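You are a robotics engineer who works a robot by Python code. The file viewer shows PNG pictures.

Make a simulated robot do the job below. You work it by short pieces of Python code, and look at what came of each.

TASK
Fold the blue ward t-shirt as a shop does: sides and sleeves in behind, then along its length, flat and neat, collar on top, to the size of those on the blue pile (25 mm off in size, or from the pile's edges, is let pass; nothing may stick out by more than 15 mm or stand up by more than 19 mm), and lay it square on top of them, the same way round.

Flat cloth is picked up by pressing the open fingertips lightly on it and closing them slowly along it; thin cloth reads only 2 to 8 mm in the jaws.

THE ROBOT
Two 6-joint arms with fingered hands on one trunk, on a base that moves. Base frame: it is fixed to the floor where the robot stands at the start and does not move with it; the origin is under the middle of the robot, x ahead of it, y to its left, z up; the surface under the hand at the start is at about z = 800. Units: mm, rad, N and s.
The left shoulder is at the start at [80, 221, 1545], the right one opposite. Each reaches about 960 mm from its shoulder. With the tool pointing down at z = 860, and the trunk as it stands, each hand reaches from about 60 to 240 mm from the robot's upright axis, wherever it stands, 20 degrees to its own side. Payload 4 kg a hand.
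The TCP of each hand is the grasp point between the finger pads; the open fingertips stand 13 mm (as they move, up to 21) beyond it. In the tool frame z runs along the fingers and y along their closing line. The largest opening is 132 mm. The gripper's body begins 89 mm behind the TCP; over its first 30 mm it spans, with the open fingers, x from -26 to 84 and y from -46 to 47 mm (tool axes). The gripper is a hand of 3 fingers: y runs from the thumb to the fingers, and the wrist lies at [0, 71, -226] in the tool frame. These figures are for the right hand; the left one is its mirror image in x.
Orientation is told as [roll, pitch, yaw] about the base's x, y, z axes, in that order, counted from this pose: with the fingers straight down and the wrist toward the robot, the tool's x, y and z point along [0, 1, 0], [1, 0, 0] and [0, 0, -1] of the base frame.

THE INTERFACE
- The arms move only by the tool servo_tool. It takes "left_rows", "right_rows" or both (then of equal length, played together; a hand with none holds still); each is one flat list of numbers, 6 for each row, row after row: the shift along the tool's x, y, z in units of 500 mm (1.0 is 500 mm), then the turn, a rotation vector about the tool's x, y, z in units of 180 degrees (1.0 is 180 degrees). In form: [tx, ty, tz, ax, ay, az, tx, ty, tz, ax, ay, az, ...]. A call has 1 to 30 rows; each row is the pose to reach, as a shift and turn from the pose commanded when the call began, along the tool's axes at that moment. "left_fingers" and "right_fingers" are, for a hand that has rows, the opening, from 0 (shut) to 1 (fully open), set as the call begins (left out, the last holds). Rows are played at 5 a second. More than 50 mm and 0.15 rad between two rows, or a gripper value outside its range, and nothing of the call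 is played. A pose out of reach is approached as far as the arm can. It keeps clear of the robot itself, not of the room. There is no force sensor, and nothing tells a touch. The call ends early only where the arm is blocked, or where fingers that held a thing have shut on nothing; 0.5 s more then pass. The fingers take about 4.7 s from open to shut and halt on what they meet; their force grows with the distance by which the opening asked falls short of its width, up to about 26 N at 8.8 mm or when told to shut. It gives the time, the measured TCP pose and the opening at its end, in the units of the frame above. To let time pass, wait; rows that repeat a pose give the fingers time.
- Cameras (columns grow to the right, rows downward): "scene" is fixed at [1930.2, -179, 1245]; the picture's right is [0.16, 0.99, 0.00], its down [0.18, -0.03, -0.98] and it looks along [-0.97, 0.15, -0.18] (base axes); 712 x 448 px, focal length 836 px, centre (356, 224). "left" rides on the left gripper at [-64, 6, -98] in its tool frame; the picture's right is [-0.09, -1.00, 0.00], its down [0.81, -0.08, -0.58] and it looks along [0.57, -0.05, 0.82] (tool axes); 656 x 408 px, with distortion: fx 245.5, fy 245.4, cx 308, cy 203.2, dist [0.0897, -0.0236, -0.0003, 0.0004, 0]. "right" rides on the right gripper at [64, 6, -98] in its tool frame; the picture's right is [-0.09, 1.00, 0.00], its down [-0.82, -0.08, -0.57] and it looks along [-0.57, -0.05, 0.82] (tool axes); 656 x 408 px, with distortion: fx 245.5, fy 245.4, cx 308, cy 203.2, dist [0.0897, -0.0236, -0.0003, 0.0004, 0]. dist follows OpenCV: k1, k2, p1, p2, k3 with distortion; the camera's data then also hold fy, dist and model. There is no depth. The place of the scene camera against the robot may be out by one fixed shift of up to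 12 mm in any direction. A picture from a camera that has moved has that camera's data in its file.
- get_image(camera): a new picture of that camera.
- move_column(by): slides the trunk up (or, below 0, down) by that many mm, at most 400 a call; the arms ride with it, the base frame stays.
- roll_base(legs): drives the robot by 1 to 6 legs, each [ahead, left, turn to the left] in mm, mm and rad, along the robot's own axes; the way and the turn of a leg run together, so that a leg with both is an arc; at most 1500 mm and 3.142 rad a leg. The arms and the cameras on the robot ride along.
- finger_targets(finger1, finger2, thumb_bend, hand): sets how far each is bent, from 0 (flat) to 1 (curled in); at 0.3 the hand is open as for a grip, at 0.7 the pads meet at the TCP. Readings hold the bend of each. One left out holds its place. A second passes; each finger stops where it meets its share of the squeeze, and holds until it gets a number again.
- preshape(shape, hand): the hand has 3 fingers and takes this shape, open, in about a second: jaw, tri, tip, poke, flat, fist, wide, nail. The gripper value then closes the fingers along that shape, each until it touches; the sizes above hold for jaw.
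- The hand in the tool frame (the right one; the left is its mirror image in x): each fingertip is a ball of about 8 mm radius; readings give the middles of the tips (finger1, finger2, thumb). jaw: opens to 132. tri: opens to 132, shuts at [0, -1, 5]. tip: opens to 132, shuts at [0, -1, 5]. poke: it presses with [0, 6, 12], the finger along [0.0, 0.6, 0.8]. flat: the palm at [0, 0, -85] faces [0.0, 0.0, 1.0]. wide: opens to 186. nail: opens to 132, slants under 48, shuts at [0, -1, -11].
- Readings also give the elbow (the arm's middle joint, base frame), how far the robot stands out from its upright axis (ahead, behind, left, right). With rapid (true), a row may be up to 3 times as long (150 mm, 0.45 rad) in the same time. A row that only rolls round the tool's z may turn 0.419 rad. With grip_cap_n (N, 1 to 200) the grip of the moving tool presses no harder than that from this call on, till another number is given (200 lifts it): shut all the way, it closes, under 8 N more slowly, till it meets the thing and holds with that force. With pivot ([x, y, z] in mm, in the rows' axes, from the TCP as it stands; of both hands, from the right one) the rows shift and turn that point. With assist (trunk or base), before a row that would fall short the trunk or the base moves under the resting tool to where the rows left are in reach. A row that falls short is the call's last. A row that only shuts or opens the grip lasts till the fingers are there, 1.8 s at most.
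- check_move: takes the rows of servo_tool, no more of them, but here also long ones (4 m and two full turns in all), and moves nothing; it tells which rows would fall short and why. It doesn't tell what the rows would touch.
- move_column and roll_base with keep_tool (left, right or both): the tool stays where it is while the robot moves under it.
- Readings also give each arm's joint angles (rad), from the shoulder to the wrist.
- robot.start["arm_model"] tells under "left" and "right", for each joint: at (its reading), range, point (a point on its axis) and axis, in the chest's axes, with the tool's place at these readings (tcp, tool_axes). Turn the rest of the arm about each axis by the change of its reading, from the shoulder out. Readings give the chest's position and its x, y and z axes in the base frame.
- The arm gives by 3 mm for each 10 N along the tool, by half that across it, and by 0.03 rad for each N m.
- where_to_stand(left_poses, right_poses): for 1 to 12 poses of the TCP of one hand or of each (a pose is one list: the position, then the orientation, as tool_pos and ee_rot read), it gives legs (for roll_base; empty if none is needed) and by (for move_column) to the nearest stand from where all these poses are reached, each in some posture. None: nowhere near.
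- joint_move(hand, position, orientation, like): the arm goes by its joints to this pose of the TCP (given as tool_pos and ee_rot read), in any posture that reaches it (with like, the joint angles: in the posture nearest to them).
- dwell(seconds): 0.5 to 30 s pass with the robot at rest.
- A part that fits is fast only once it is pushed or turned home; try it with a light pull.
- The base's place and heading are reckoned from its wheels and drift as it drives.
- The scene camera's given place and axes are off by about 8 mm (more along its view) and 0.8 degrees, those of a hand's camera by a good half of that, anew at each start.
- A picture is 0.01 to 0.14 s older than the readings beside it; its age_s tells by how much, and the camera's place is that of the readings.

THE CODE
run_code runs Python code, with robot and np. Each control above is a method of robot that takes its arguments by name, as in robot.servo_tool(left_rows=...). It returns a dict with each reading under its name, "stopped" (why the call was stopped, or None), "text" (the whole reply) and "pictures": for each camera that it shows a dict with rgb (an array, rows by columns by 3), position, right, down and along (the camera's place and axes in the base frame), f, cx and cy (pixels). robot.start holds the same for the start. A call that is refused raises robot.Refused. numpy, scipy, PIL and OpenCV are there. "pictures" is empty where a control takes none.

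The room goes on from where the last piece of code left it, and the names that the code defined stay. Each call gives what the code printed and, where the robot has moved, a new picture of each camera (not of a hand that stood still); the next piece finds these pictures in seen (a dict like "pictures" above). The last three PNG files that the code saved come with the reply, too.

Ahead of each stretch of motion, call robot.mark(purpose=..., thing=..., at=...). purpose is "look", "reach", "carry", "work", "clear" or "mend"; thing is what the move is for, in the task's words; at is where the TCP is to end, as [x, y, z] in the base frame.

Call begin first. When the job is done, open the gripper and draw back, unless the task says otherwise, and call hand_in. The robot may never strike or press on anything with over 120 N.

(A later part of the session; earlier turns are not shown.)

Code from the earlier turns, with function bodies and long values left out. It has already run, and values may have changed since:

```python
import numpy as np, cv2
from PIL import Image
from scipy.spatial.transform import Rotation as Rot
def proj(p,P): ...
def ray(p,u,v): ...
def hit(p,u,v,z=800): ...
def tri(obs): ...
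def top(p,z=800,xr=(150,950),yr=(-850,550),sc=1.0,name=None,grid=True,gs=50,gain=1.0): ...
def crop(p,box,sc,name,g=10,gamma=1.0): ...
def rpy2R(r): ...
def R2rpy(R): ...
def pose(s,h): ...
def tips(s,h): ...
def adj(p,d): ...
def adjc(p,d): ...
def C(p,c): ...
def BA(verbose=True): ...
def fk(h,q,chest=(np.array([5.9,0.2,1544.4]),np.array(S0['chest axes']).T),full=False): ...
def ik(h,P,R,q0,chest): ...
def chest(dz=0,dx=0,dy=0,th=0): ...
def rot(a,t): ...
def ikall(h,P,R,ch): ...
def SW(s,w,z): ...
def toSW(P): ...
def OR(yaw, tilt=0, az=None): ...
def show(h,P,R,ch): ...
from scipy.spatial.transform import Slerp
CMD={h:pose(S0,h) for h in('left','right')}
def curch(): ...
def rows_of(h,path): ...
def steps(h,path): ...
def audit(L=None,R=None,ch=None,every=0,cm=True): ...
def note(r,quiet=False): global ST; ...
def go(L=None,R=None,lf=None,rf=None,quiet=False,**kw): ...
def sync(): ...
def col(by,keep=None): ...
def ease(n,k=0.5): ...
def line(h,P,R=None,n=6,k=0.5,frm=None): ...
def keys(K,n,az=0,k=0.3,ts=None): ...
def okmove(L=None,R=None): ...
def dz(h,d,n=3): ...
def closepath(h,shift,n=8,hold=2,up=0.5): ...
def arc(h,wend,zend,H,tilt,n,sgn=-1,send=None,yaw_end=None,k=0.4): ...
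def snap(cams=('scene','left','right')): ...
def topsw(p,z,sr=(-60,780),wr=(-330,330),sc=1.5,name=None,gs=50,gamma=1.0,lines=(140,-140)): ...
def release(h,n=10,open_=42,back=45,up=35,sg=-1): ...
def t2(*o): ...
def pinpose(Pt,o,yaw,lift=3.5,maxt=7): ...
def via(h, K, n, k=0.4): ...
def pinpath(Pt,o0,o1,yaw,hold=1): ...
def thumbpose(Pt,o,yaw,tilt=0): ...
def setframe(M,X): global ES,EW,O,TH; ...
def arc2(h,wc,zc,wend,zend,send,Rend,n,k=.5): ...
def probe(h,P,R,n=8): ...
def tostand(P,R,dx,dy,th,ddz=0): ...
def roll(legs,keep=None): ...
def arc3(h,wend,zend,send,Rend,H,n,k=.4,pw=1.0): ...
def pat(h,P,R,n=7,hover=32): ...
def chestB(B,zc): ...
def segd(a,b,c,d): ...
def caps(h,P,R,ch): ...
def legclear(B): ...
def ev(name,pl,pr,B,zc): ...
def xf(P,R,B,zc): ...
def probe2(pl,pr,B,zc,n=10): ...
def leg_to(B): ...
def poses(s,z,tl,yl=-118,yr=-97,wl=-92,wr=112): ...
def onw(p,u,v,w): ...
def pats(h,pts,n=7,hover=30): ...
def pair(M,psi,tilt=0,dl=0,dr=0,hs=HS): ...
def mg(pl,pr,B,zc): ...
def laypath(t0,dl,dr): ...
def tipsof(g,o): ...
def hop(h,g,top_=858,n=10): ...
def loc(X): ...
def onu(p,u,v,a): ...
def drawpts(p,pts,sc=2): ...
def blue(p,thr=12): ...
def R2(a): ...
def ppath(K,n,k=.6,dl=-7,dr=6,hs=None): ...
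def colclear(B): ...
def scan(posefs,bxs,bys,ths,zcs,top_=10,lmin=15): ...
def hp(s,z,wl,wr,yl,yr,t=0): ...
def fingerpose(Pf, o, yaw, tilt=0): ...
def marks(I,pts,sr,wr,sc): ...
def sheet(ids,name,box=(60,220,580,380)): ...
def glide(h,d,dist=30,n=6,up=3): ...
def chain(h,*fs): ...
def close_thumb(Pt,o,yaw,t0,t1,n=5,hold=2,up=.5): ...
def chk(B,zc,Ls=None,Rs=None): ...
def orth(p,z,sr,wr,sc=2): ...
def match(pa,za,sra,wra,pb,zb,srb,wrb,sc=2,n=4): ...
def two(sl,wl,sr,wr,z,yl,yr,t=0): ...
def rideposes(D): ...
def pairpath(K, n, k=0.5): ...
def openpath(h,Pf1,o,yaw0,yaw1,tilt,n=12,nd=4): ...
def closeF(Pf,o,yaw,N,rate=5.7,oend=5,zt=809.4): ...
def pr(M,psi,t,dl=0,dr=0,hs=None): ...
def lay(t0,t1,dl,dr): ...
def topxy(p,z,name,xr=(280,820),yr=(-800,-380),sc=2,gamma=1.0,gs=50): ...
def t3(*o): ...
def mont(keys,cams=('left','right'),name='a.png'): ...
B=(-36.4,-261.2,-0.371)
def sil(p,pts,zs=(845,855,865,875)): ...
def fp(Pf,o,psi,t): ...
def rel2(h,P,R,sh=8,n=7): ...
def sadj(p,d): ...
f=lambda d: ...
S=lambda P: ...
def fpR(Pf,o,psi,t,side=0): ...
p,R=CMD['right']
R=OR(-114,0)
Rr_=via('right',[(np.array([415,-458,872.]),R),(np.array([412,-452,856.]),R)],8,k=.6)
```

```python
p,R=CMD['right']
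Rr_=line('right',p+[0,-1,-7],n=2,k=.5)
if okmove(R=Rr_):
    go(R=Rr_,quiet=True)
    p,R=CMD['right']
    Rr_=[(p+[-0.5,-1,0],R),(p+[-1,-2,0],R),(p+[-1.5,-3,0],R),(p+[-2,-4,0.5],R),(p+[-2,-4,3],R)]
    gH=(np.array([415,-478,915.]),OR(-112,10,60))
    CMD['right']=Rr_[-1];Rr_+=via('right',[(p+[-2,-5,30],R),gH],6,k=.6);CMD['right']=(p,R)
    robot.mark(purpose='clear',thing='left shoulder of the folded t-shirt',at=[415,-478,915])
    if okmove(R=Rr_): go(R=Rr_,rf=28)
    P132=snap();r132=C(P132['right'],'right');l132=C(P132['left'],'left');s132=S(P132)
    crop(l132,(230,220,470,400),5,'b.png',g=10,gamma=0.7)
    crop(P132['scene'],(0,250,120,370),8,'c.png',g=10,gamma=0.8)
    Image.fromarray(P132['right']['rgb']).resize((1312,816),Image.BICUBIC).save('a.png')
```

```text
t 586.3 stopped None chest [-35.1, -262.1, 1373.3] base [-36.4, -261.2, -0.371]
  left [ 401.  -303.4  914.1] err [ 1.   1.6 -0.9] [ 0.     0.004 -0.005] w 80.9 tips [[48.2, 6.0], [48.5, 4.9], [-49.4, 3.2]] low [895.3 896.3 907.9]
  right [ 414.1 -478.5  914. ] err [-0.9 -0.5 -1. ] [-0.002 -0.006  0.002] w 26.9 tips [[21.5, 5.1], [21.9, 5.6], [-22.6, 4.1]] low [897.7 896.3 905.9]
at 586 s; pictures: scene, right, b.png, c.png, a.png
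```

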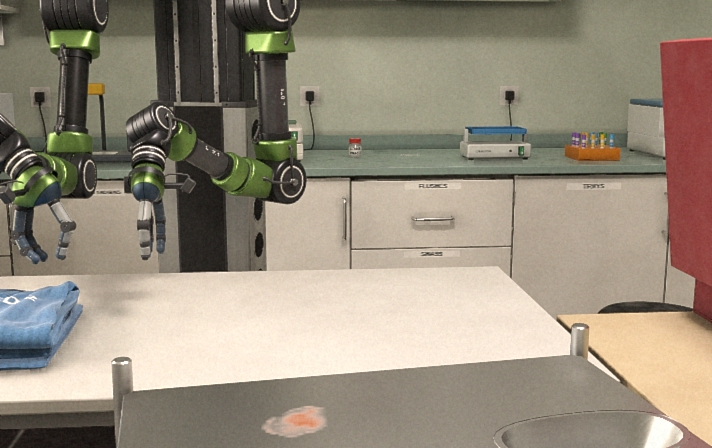

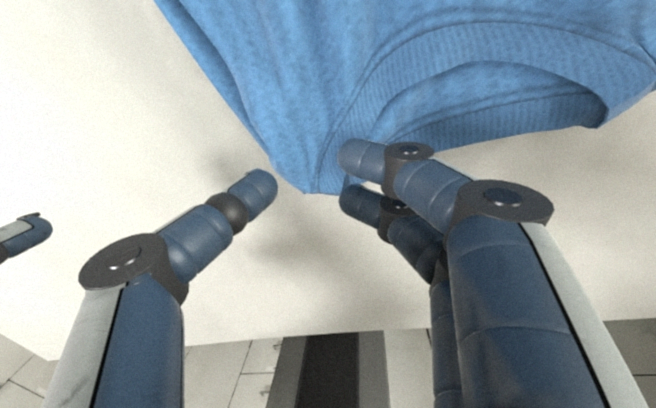

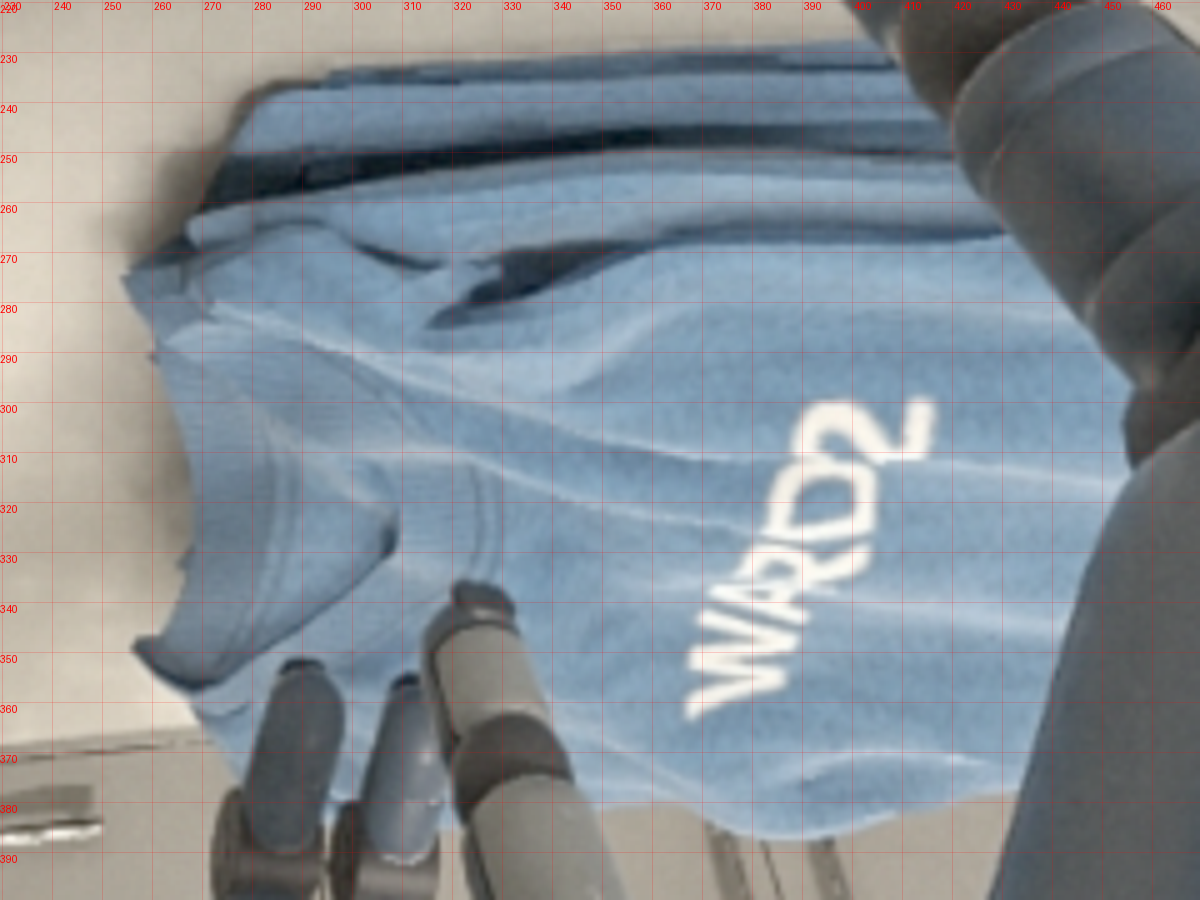

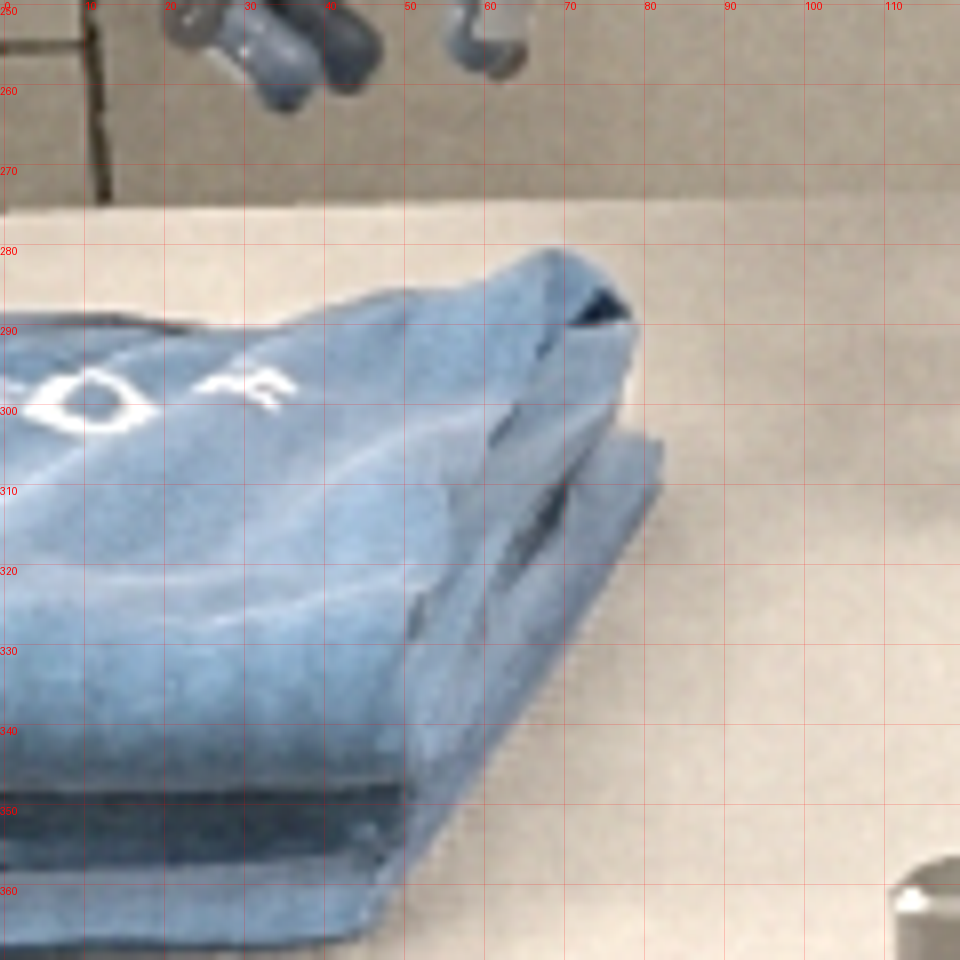

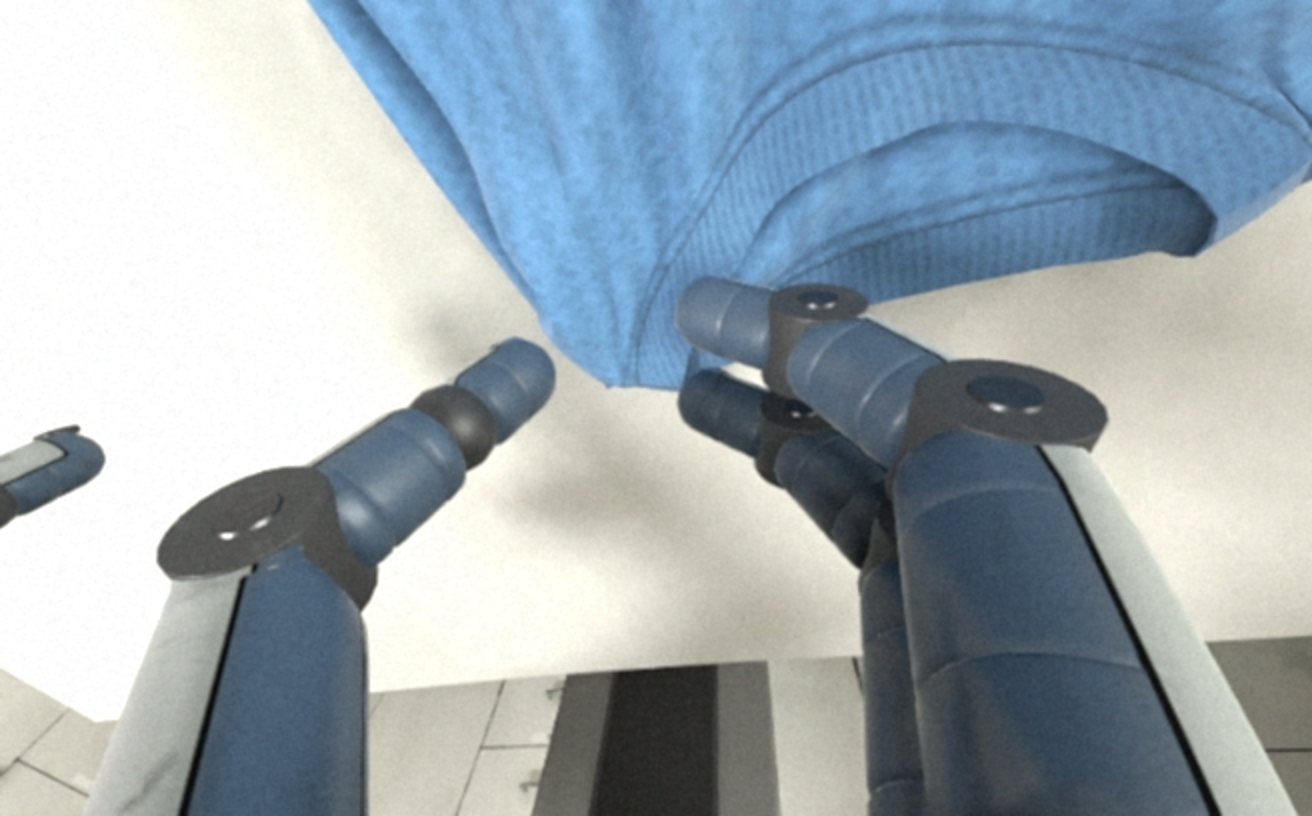

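```python
a=topxy(r132,850,None,xr=(330,560),yr=(-740,-390),sc=3);b=topxy(l132,850,None,xr=(330,560),yr=(-740,-390),sc=3)
I=Image.new('RGB',(a.width,a.height*2));I.paste(a,(0,0));I.paste(b,(0,a.height));I.save('a.png')
print('Rtip',t3((l132,256,348),(r132,597,128)))
print('band corner',t3((l132,271,281),(r132,305,193),(s132,69,281)))
print('Ltip',t3((l132,262,289),(r132,342,196)))
print('front neck',t3((l132,309,326),(r132,480,61)))
print('sh corner',t3((l132,292,264),(s132,78,289)))
```

```text
Rtip ([351.7, -623.7, 829.5], [[-1.2, 1.2], [-2.6, -3.0]])
band corner ([381.8, -450.8, 852.5], [[1.6, 3.3], [2.2, 1.3], [1.9, 1.4]])
Ltip ([367.8, -472.1, 842.8], [[-1.8, 1.1], [-1.4, -2.3]])
front neck ([421.5, -571.4, 834.2], [[-4.0, 2.4], [-6.1, -9.4]])
sh corner ([401.3, -434.1, 843.8], [[-0.0, 1.2], [0.4, 0.5]])
at 586 s; pictures: a.png
```

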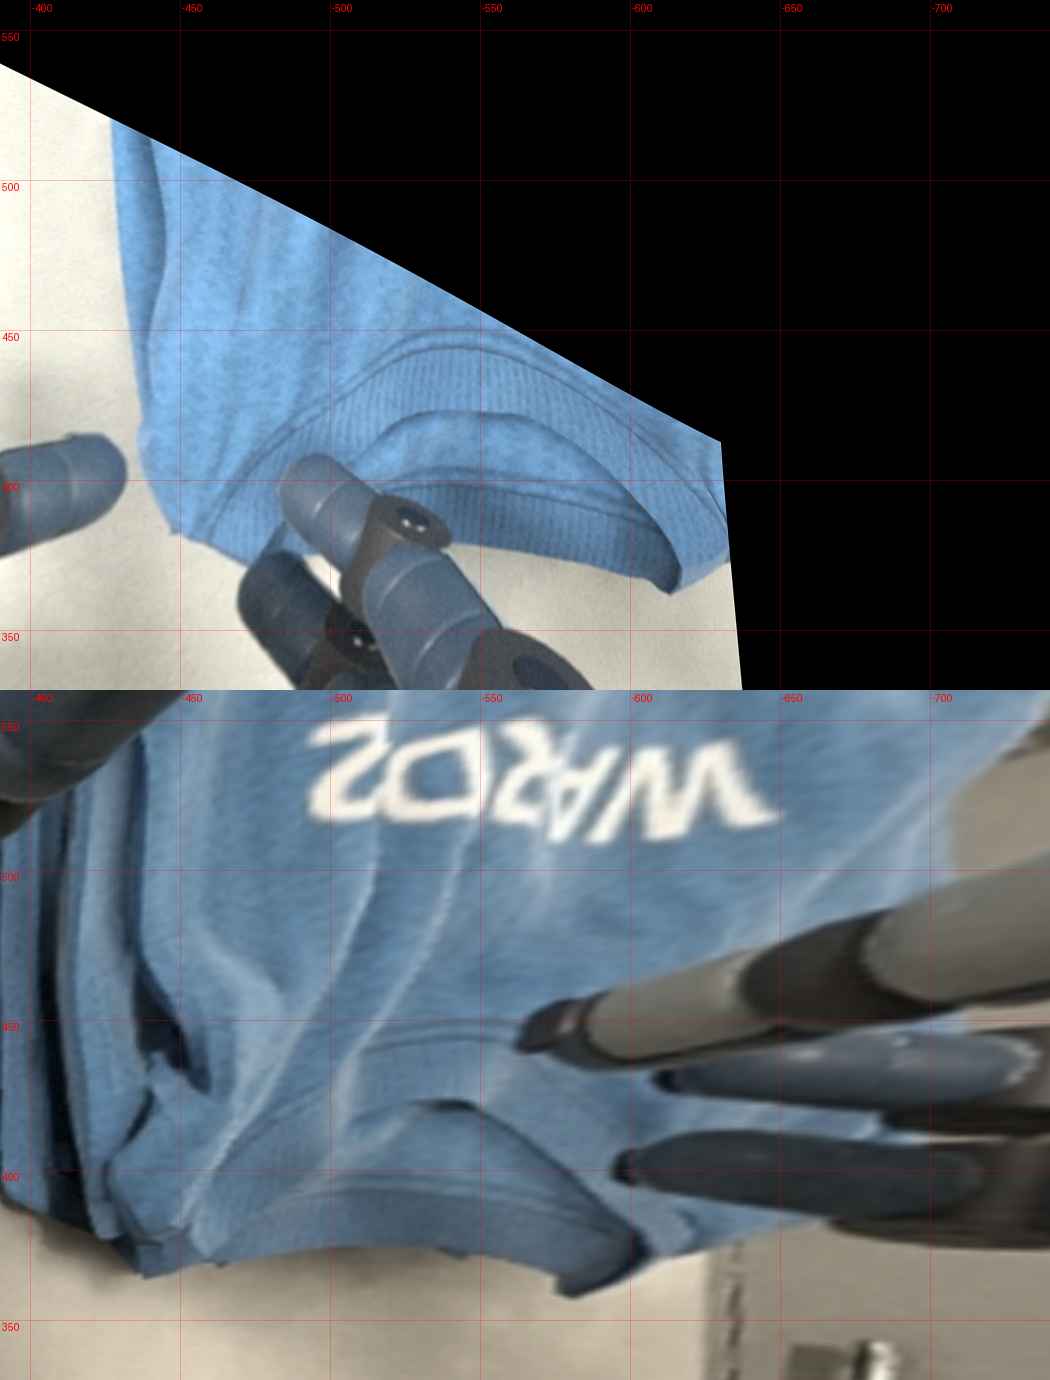

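```python
gL=(np.array([400,-432,940.]),OR(-180,10,0));gR=(np.array([405,-690,945.]),OR(-170,10,10))
Rr_=line('right',*gR,n=11,k=.5)
L=[CMD['left']]*2+line('left',*gL,n=9,k=.5)
print([round(float(mg(a,b,B,1373)[2])) for a,b in zip(L,Rr_)])
if okmove(L=L,R=Rr_):
    robot.mark(purpose='reach',thing='shoulders of the folded t-shirt (smooth them)',at=[405,-690,945])
    go(L=L,R=Rr_,lf=60,rf=60)
    P133=snap();l133=C(P133['left'],'left');r133=C(P133['right'],'right');s133=S(P133)
    Image.fromarray(np.vstack([P133['left']['rgb'],P133['right']['rgb']])).resize((1312,1632),Image.BICUBIC).save('a.png')
    a=topxy(l133,850,None,xr=(330,760),yr=(-740,-390),sc=2);b=topxy(r133,850,None,xr=(330,760),yr=(-740,-390),sc=2)
    I=Image.new('RGB',(a.width*2,a.height));I.paste(a,(0,0));I.paste(b,(a.width,0));I.save('b.png')
```

```text
[110, 126, 136, 144, 150, 156, 155, 148, 141, 135, 131]
t 589.2 stopped None chest [-35.1, -263.2, 1373.3] base [-36.4, -261.2, -0.371]
  left [ 400.  -431.2  938.9] err [ 0.   0.8 -1.1] [ 0.005  0.002 -0.006] w 59.3 tips [[37.4, 4.9], [36.9, 5.3], [-39.7, 4.2]] low [919.7 919.3 933.6]
  right [ 404.5 -691.1  944.5] err [-0.5 -1.1 -0.5] [-0.002 -0.006  0.005] w 59.9 tips [[37.9, 5.2], [38.2, 5.0], [-38.7, 3.9]] low [924.6 924.7 939.6]
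at 589 s; pictures: scene, right, left, a.png, b.png
```

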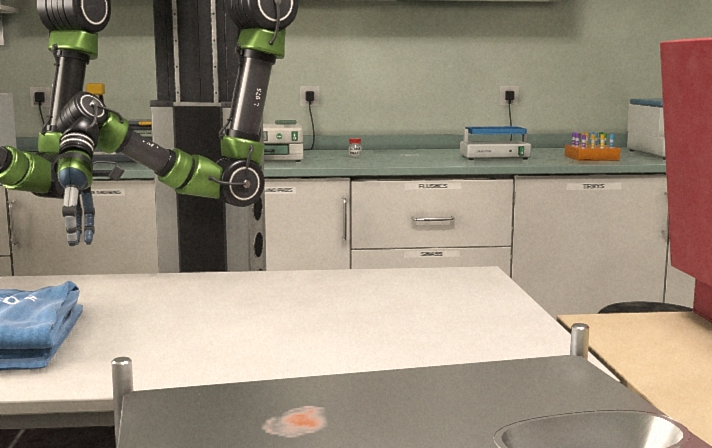

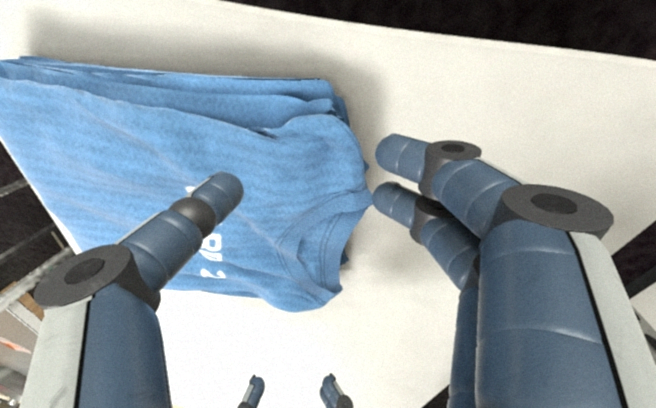

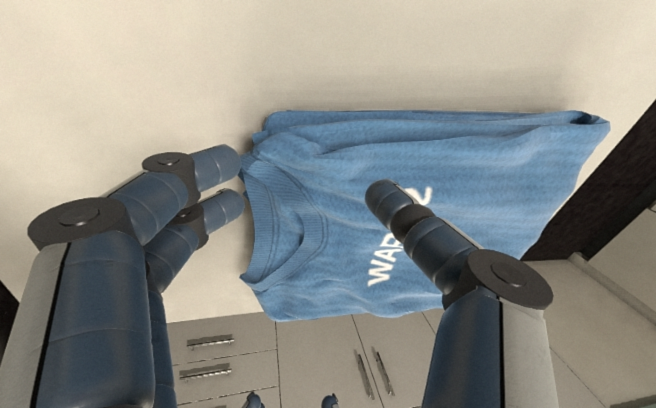

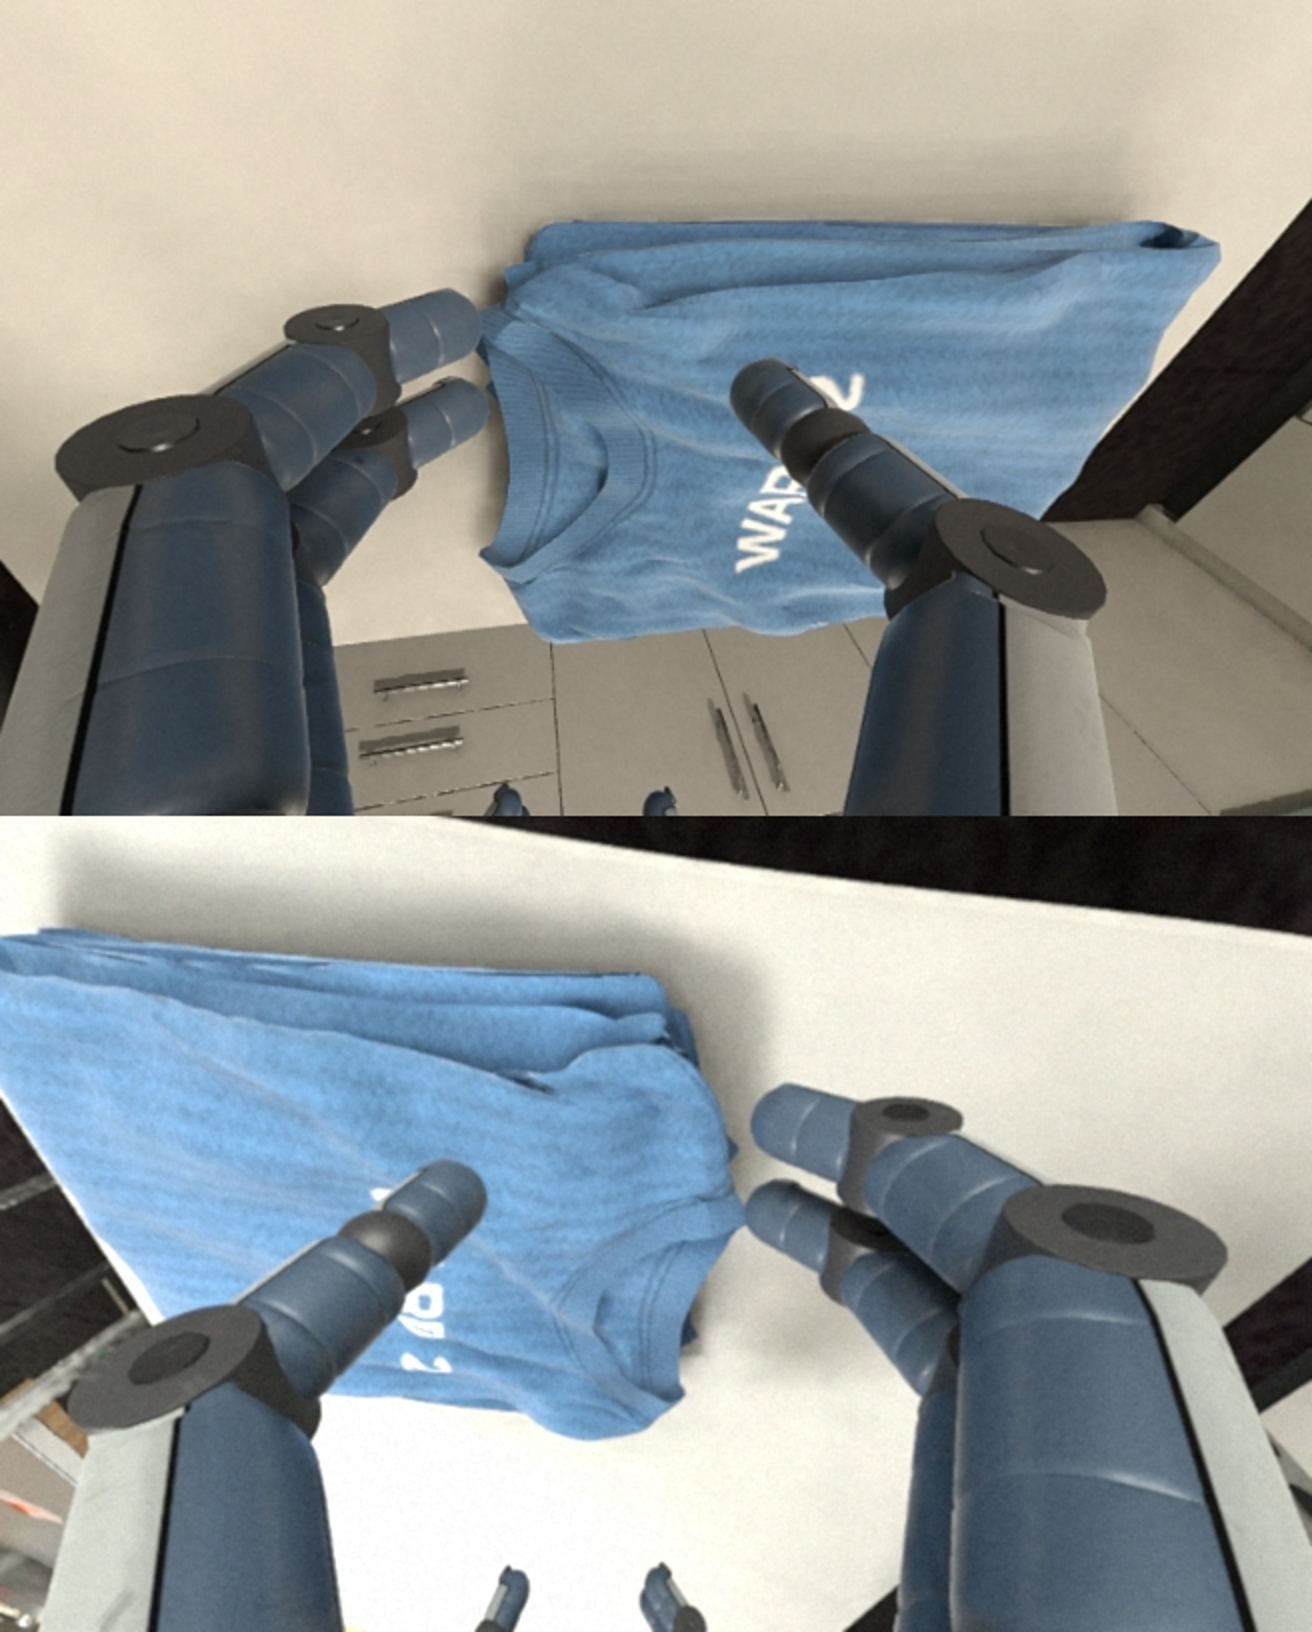

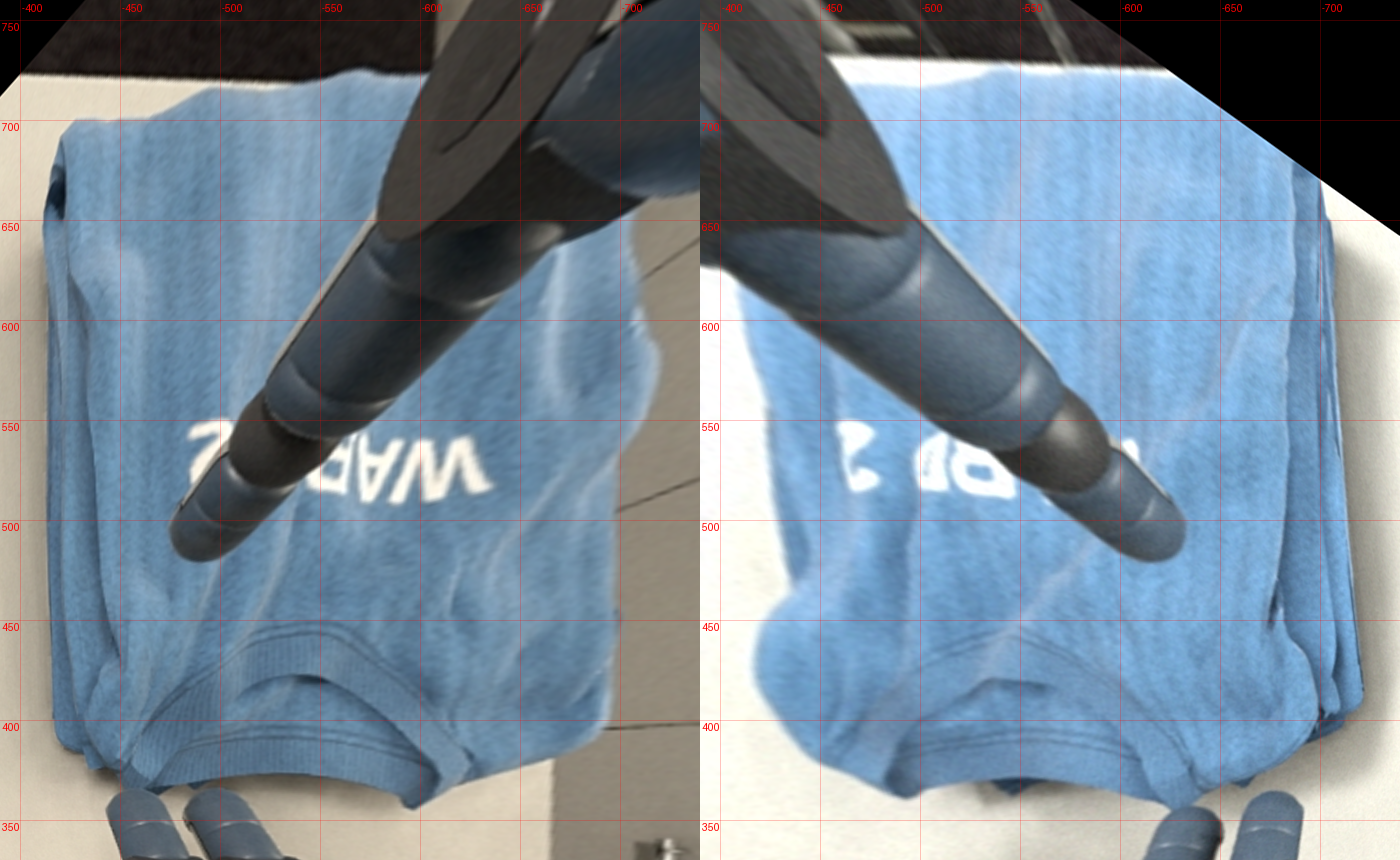

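```python
RL=OR(-178,0);RR=OR(-175,0)
A=lambda *v:np.array(v,float)
Rr_=via('right',[(A(408,-662,885),RR),(A(408,-662,850),RR),(A(408,-668,843),RR),(A(409,-682,842),RR)],12,k=.7)+[(A(409,-683,841),RR),(A(409,-683,840.5),RR)]
L=via('left',[(A(412,-452,900),RL),(A(412,-453,870),RL),(A(412,-452,840.5),RL)],14,k=.7)
if okmove(L=L,R=Rr_):
    robot.mark(purpose='work',thing='folded t-shirt (smooth and pat it flat)',at=[409,-683,841])
    go(L=L,R=Rr_,lf=20,rf=20)
    P134=snap();l134=C(P134['left'],'left');r134=C(P134['right'],'right');s134=S(P134)
    Image.fromarray(np.vstack([P134['left']['rgb'],P134['right']['rgb']])).resize((1312,1632),Image.BICUBIC).save('a.png')
    crop(P134['scene'],(0,250,120,370),8,'c.png',g=10,gamma=0.8)
```

```text
t 592.5 stopped None chest [-35.6, -262.4, 1373.4] base [-36.4, -261.1, -0.371]
  left [ 412.3 -450.7  840.5] err [0.3 1.3 0. ] [ 0.004  0.    -0.007] w 19.9 tips [[16.3, 5.8], [16.9, 5.4], [-19.0, 4.2]] low [826.8 827.1 828.3]
  right [ 408.9 -683.4  841. ] err [-0.1 -0.4  0.5] [ 0.001 -0.007  0.005] w 20.5 tips [[17.8, 4.9], [17.9, 5.0], [-18.6, 3.8]] low [828.  827.9 829.3]
at 593 s; pictures: scene, right, left, a.png, c.png
```

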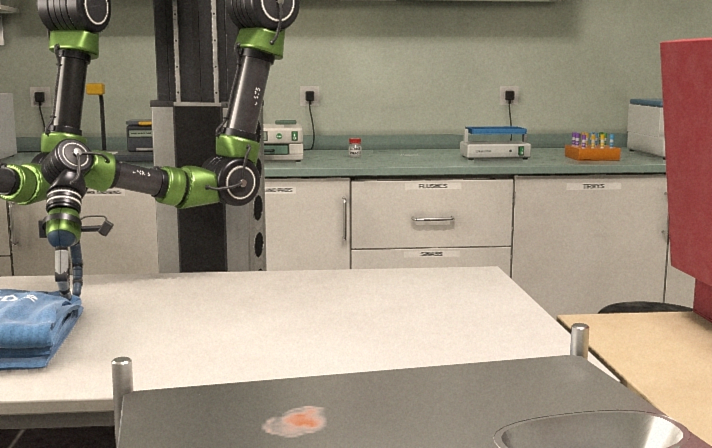

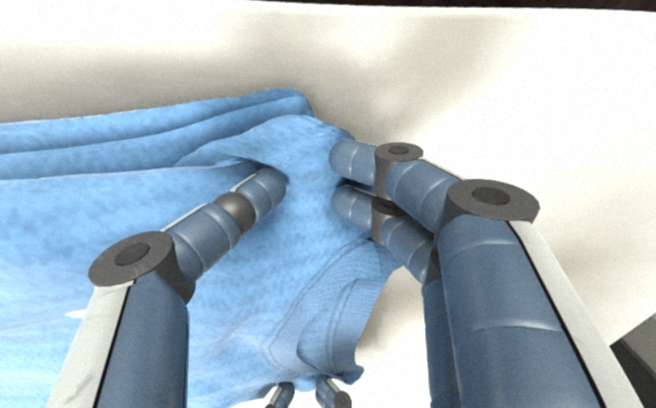

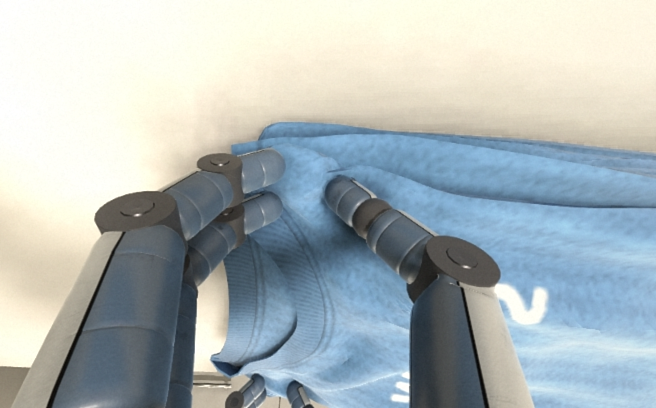

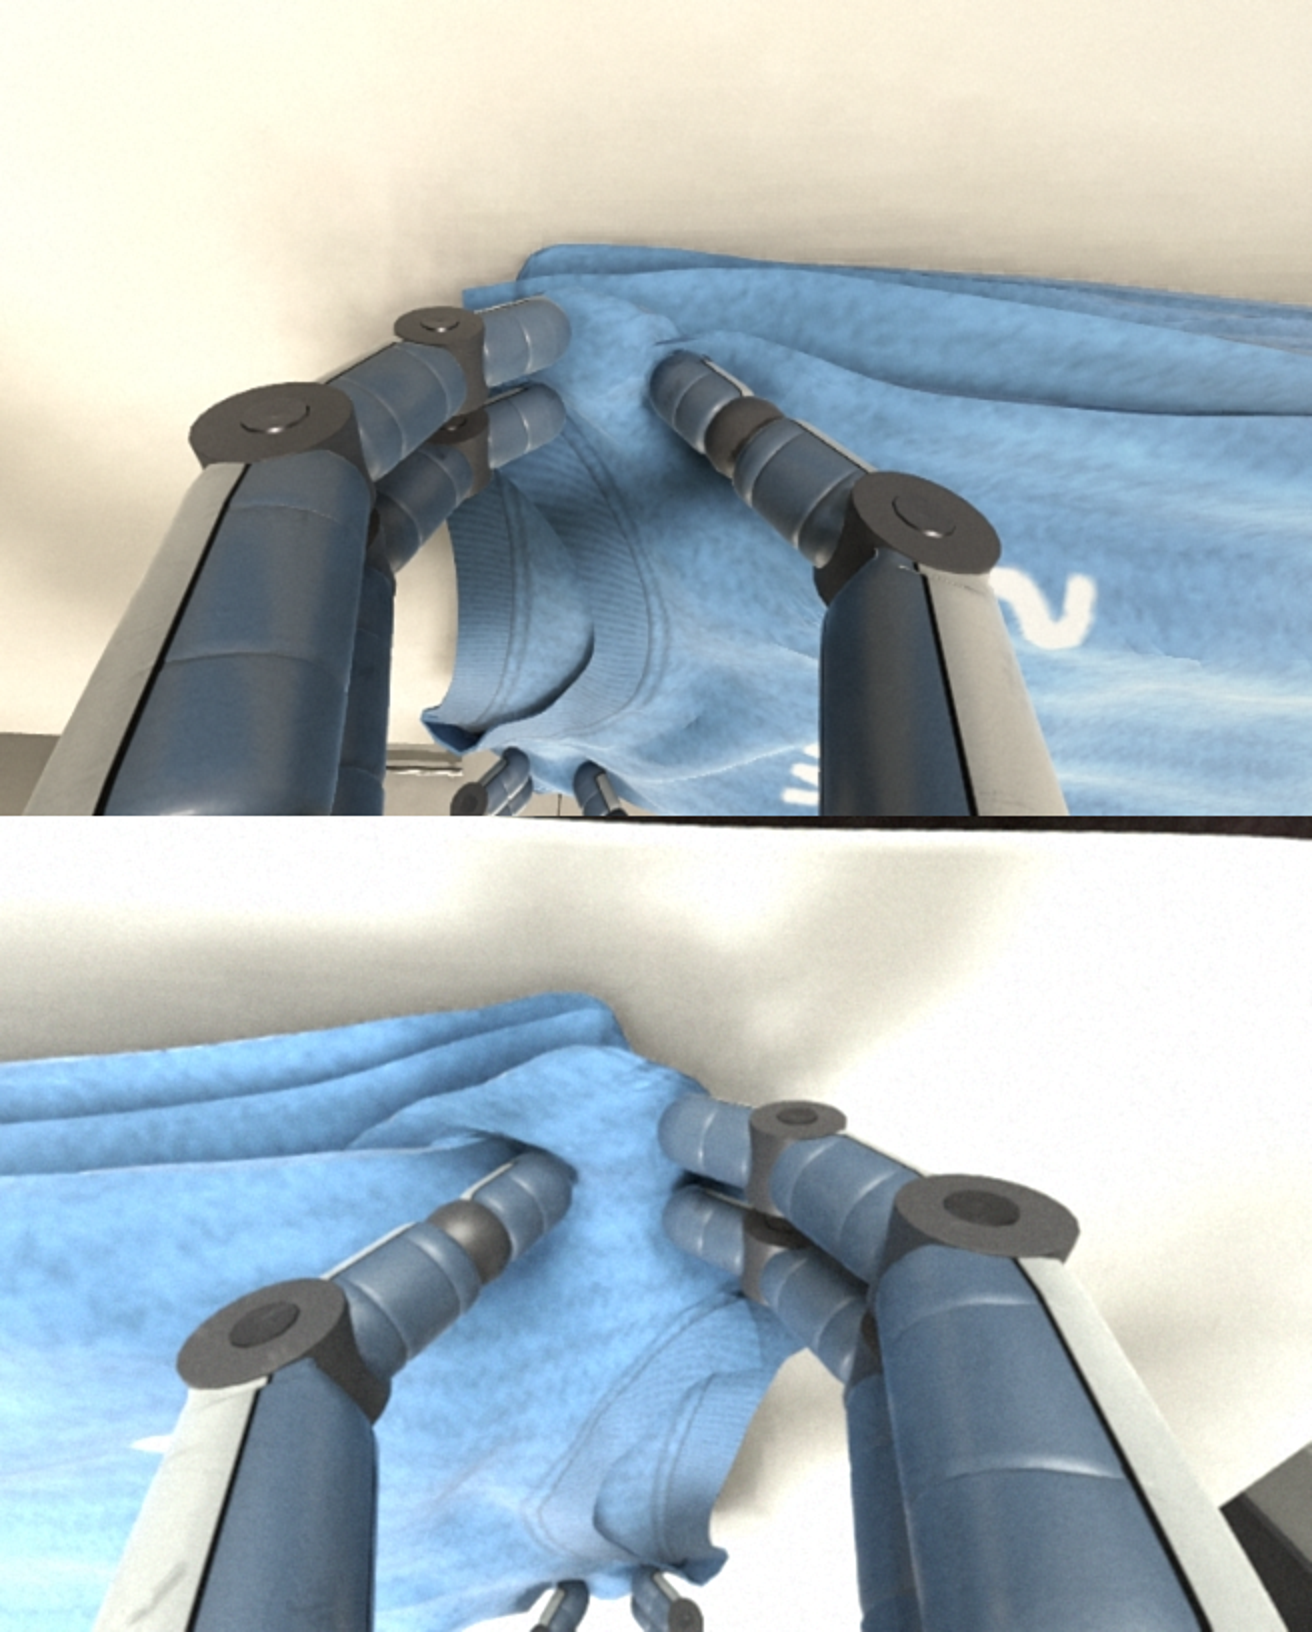

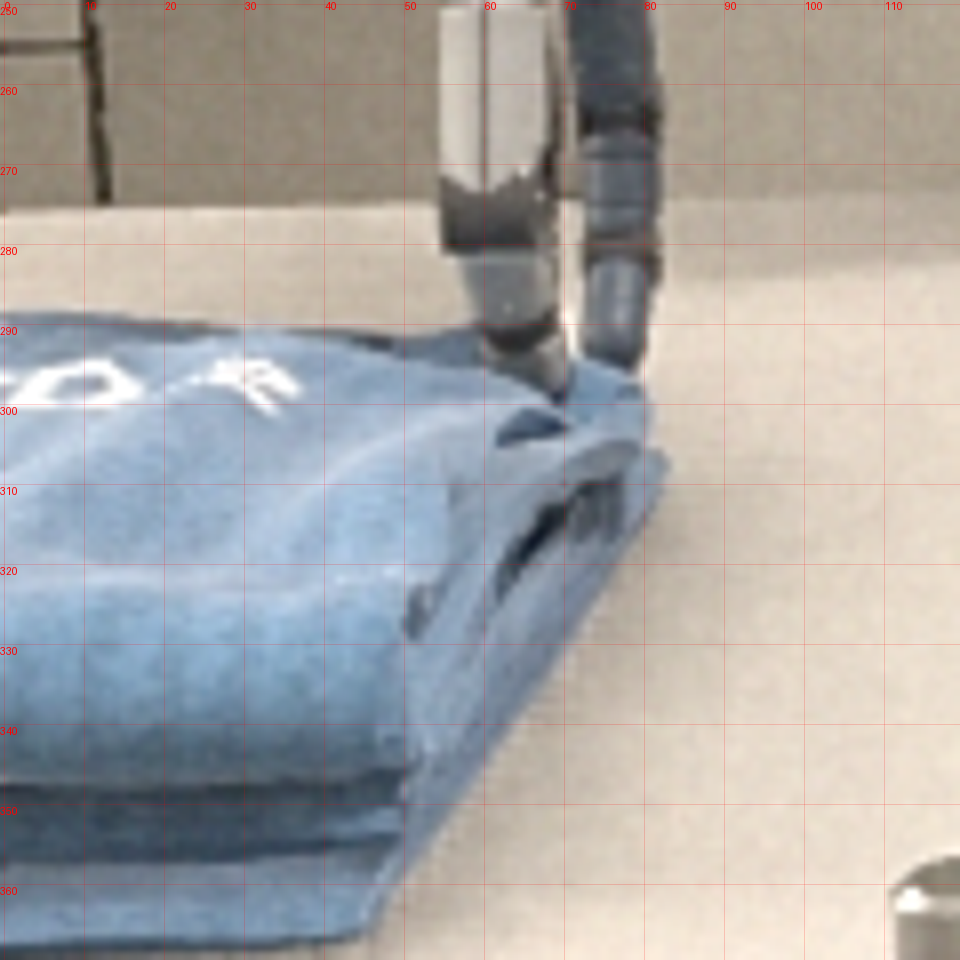

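```python
def patseq(h,pts,n=8,top_=880):
    # pts: (P,R,slide vector) ; the tips touch down at P-slide, slide while sinking, then press straight
    sav=CMD[h];out=[]
    for P,R,s in pts:
        p,Q=CMD[h];P=np.array(P,float);s=np.array([*s,0.])
        a=p+(P-s-p)*.04;a[2]=top_-10;m=(p+P-s)/2;m[2]=top_;b=P-s;b=b+(p-b)*.04;b[2]=top_-11;c=P-s*.15;c[2]=P[2]+6
        Rm=Slerp([0,1],Rot.from_matrix([Q,R]))(.5).as_matrix()
        K=[(a,Q),(m,Rm),(b,R),(c,R),(P,R)] if p[2]<top_-12 else [(b,R),(c,R),(P,R)]
        seg=via(h,K,n,k=.9);out+=seg+[seg[-1]];CMD[h]=seg[-1]
    CMD[h]=sav;return out
L=patseq('left',[((472,-455,847),RL,(0,8))]);Rr_=patseq('right',[((472,-678,847),RR,(0,-8))])
if okmove(L=L,R=Rr_):
    go(L=L,R=Rr_)
    P135=snap();l135=C(P135['left'],'left');r135=C(P135['right'],'right');s135=S(P135)
    Image.fromarray(np.vstack([P135['left']['rgb'],P135['right']['rgb']])).resize((1312,1632),Image.BICUBIC).save('a.png')
    crop(P135['scene'],(0,250,120,370),8,'c.png',g=10,gamma=0.8)
```

```text
t 595.4 stopped None chest [-34.9, -263.0, 1373.3] base [-36.4, -261.2, -0.371]
  left [ 472.1 -454.2  846.2] err [ 0.1  0.8 -0.8] [ 0.002  0.    -0.005] w 19.4 tips [[17.9, 5.4], [16.9, 5.4], [-19.0, 4.2]] low [832.8 832.8 834. ]
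  right [ 472.  -678.8  847.4] err [ 0.  -0.8  0.4] [ 0.    -0.005  0.003] w 19.9 tips [[17.8, 4.9], [17.9, 5.0], [-18.3, 3.6]] low [834.4 834.3 835.9]
at 596 s; pictures: scene, right, left, a.png, c.png
```

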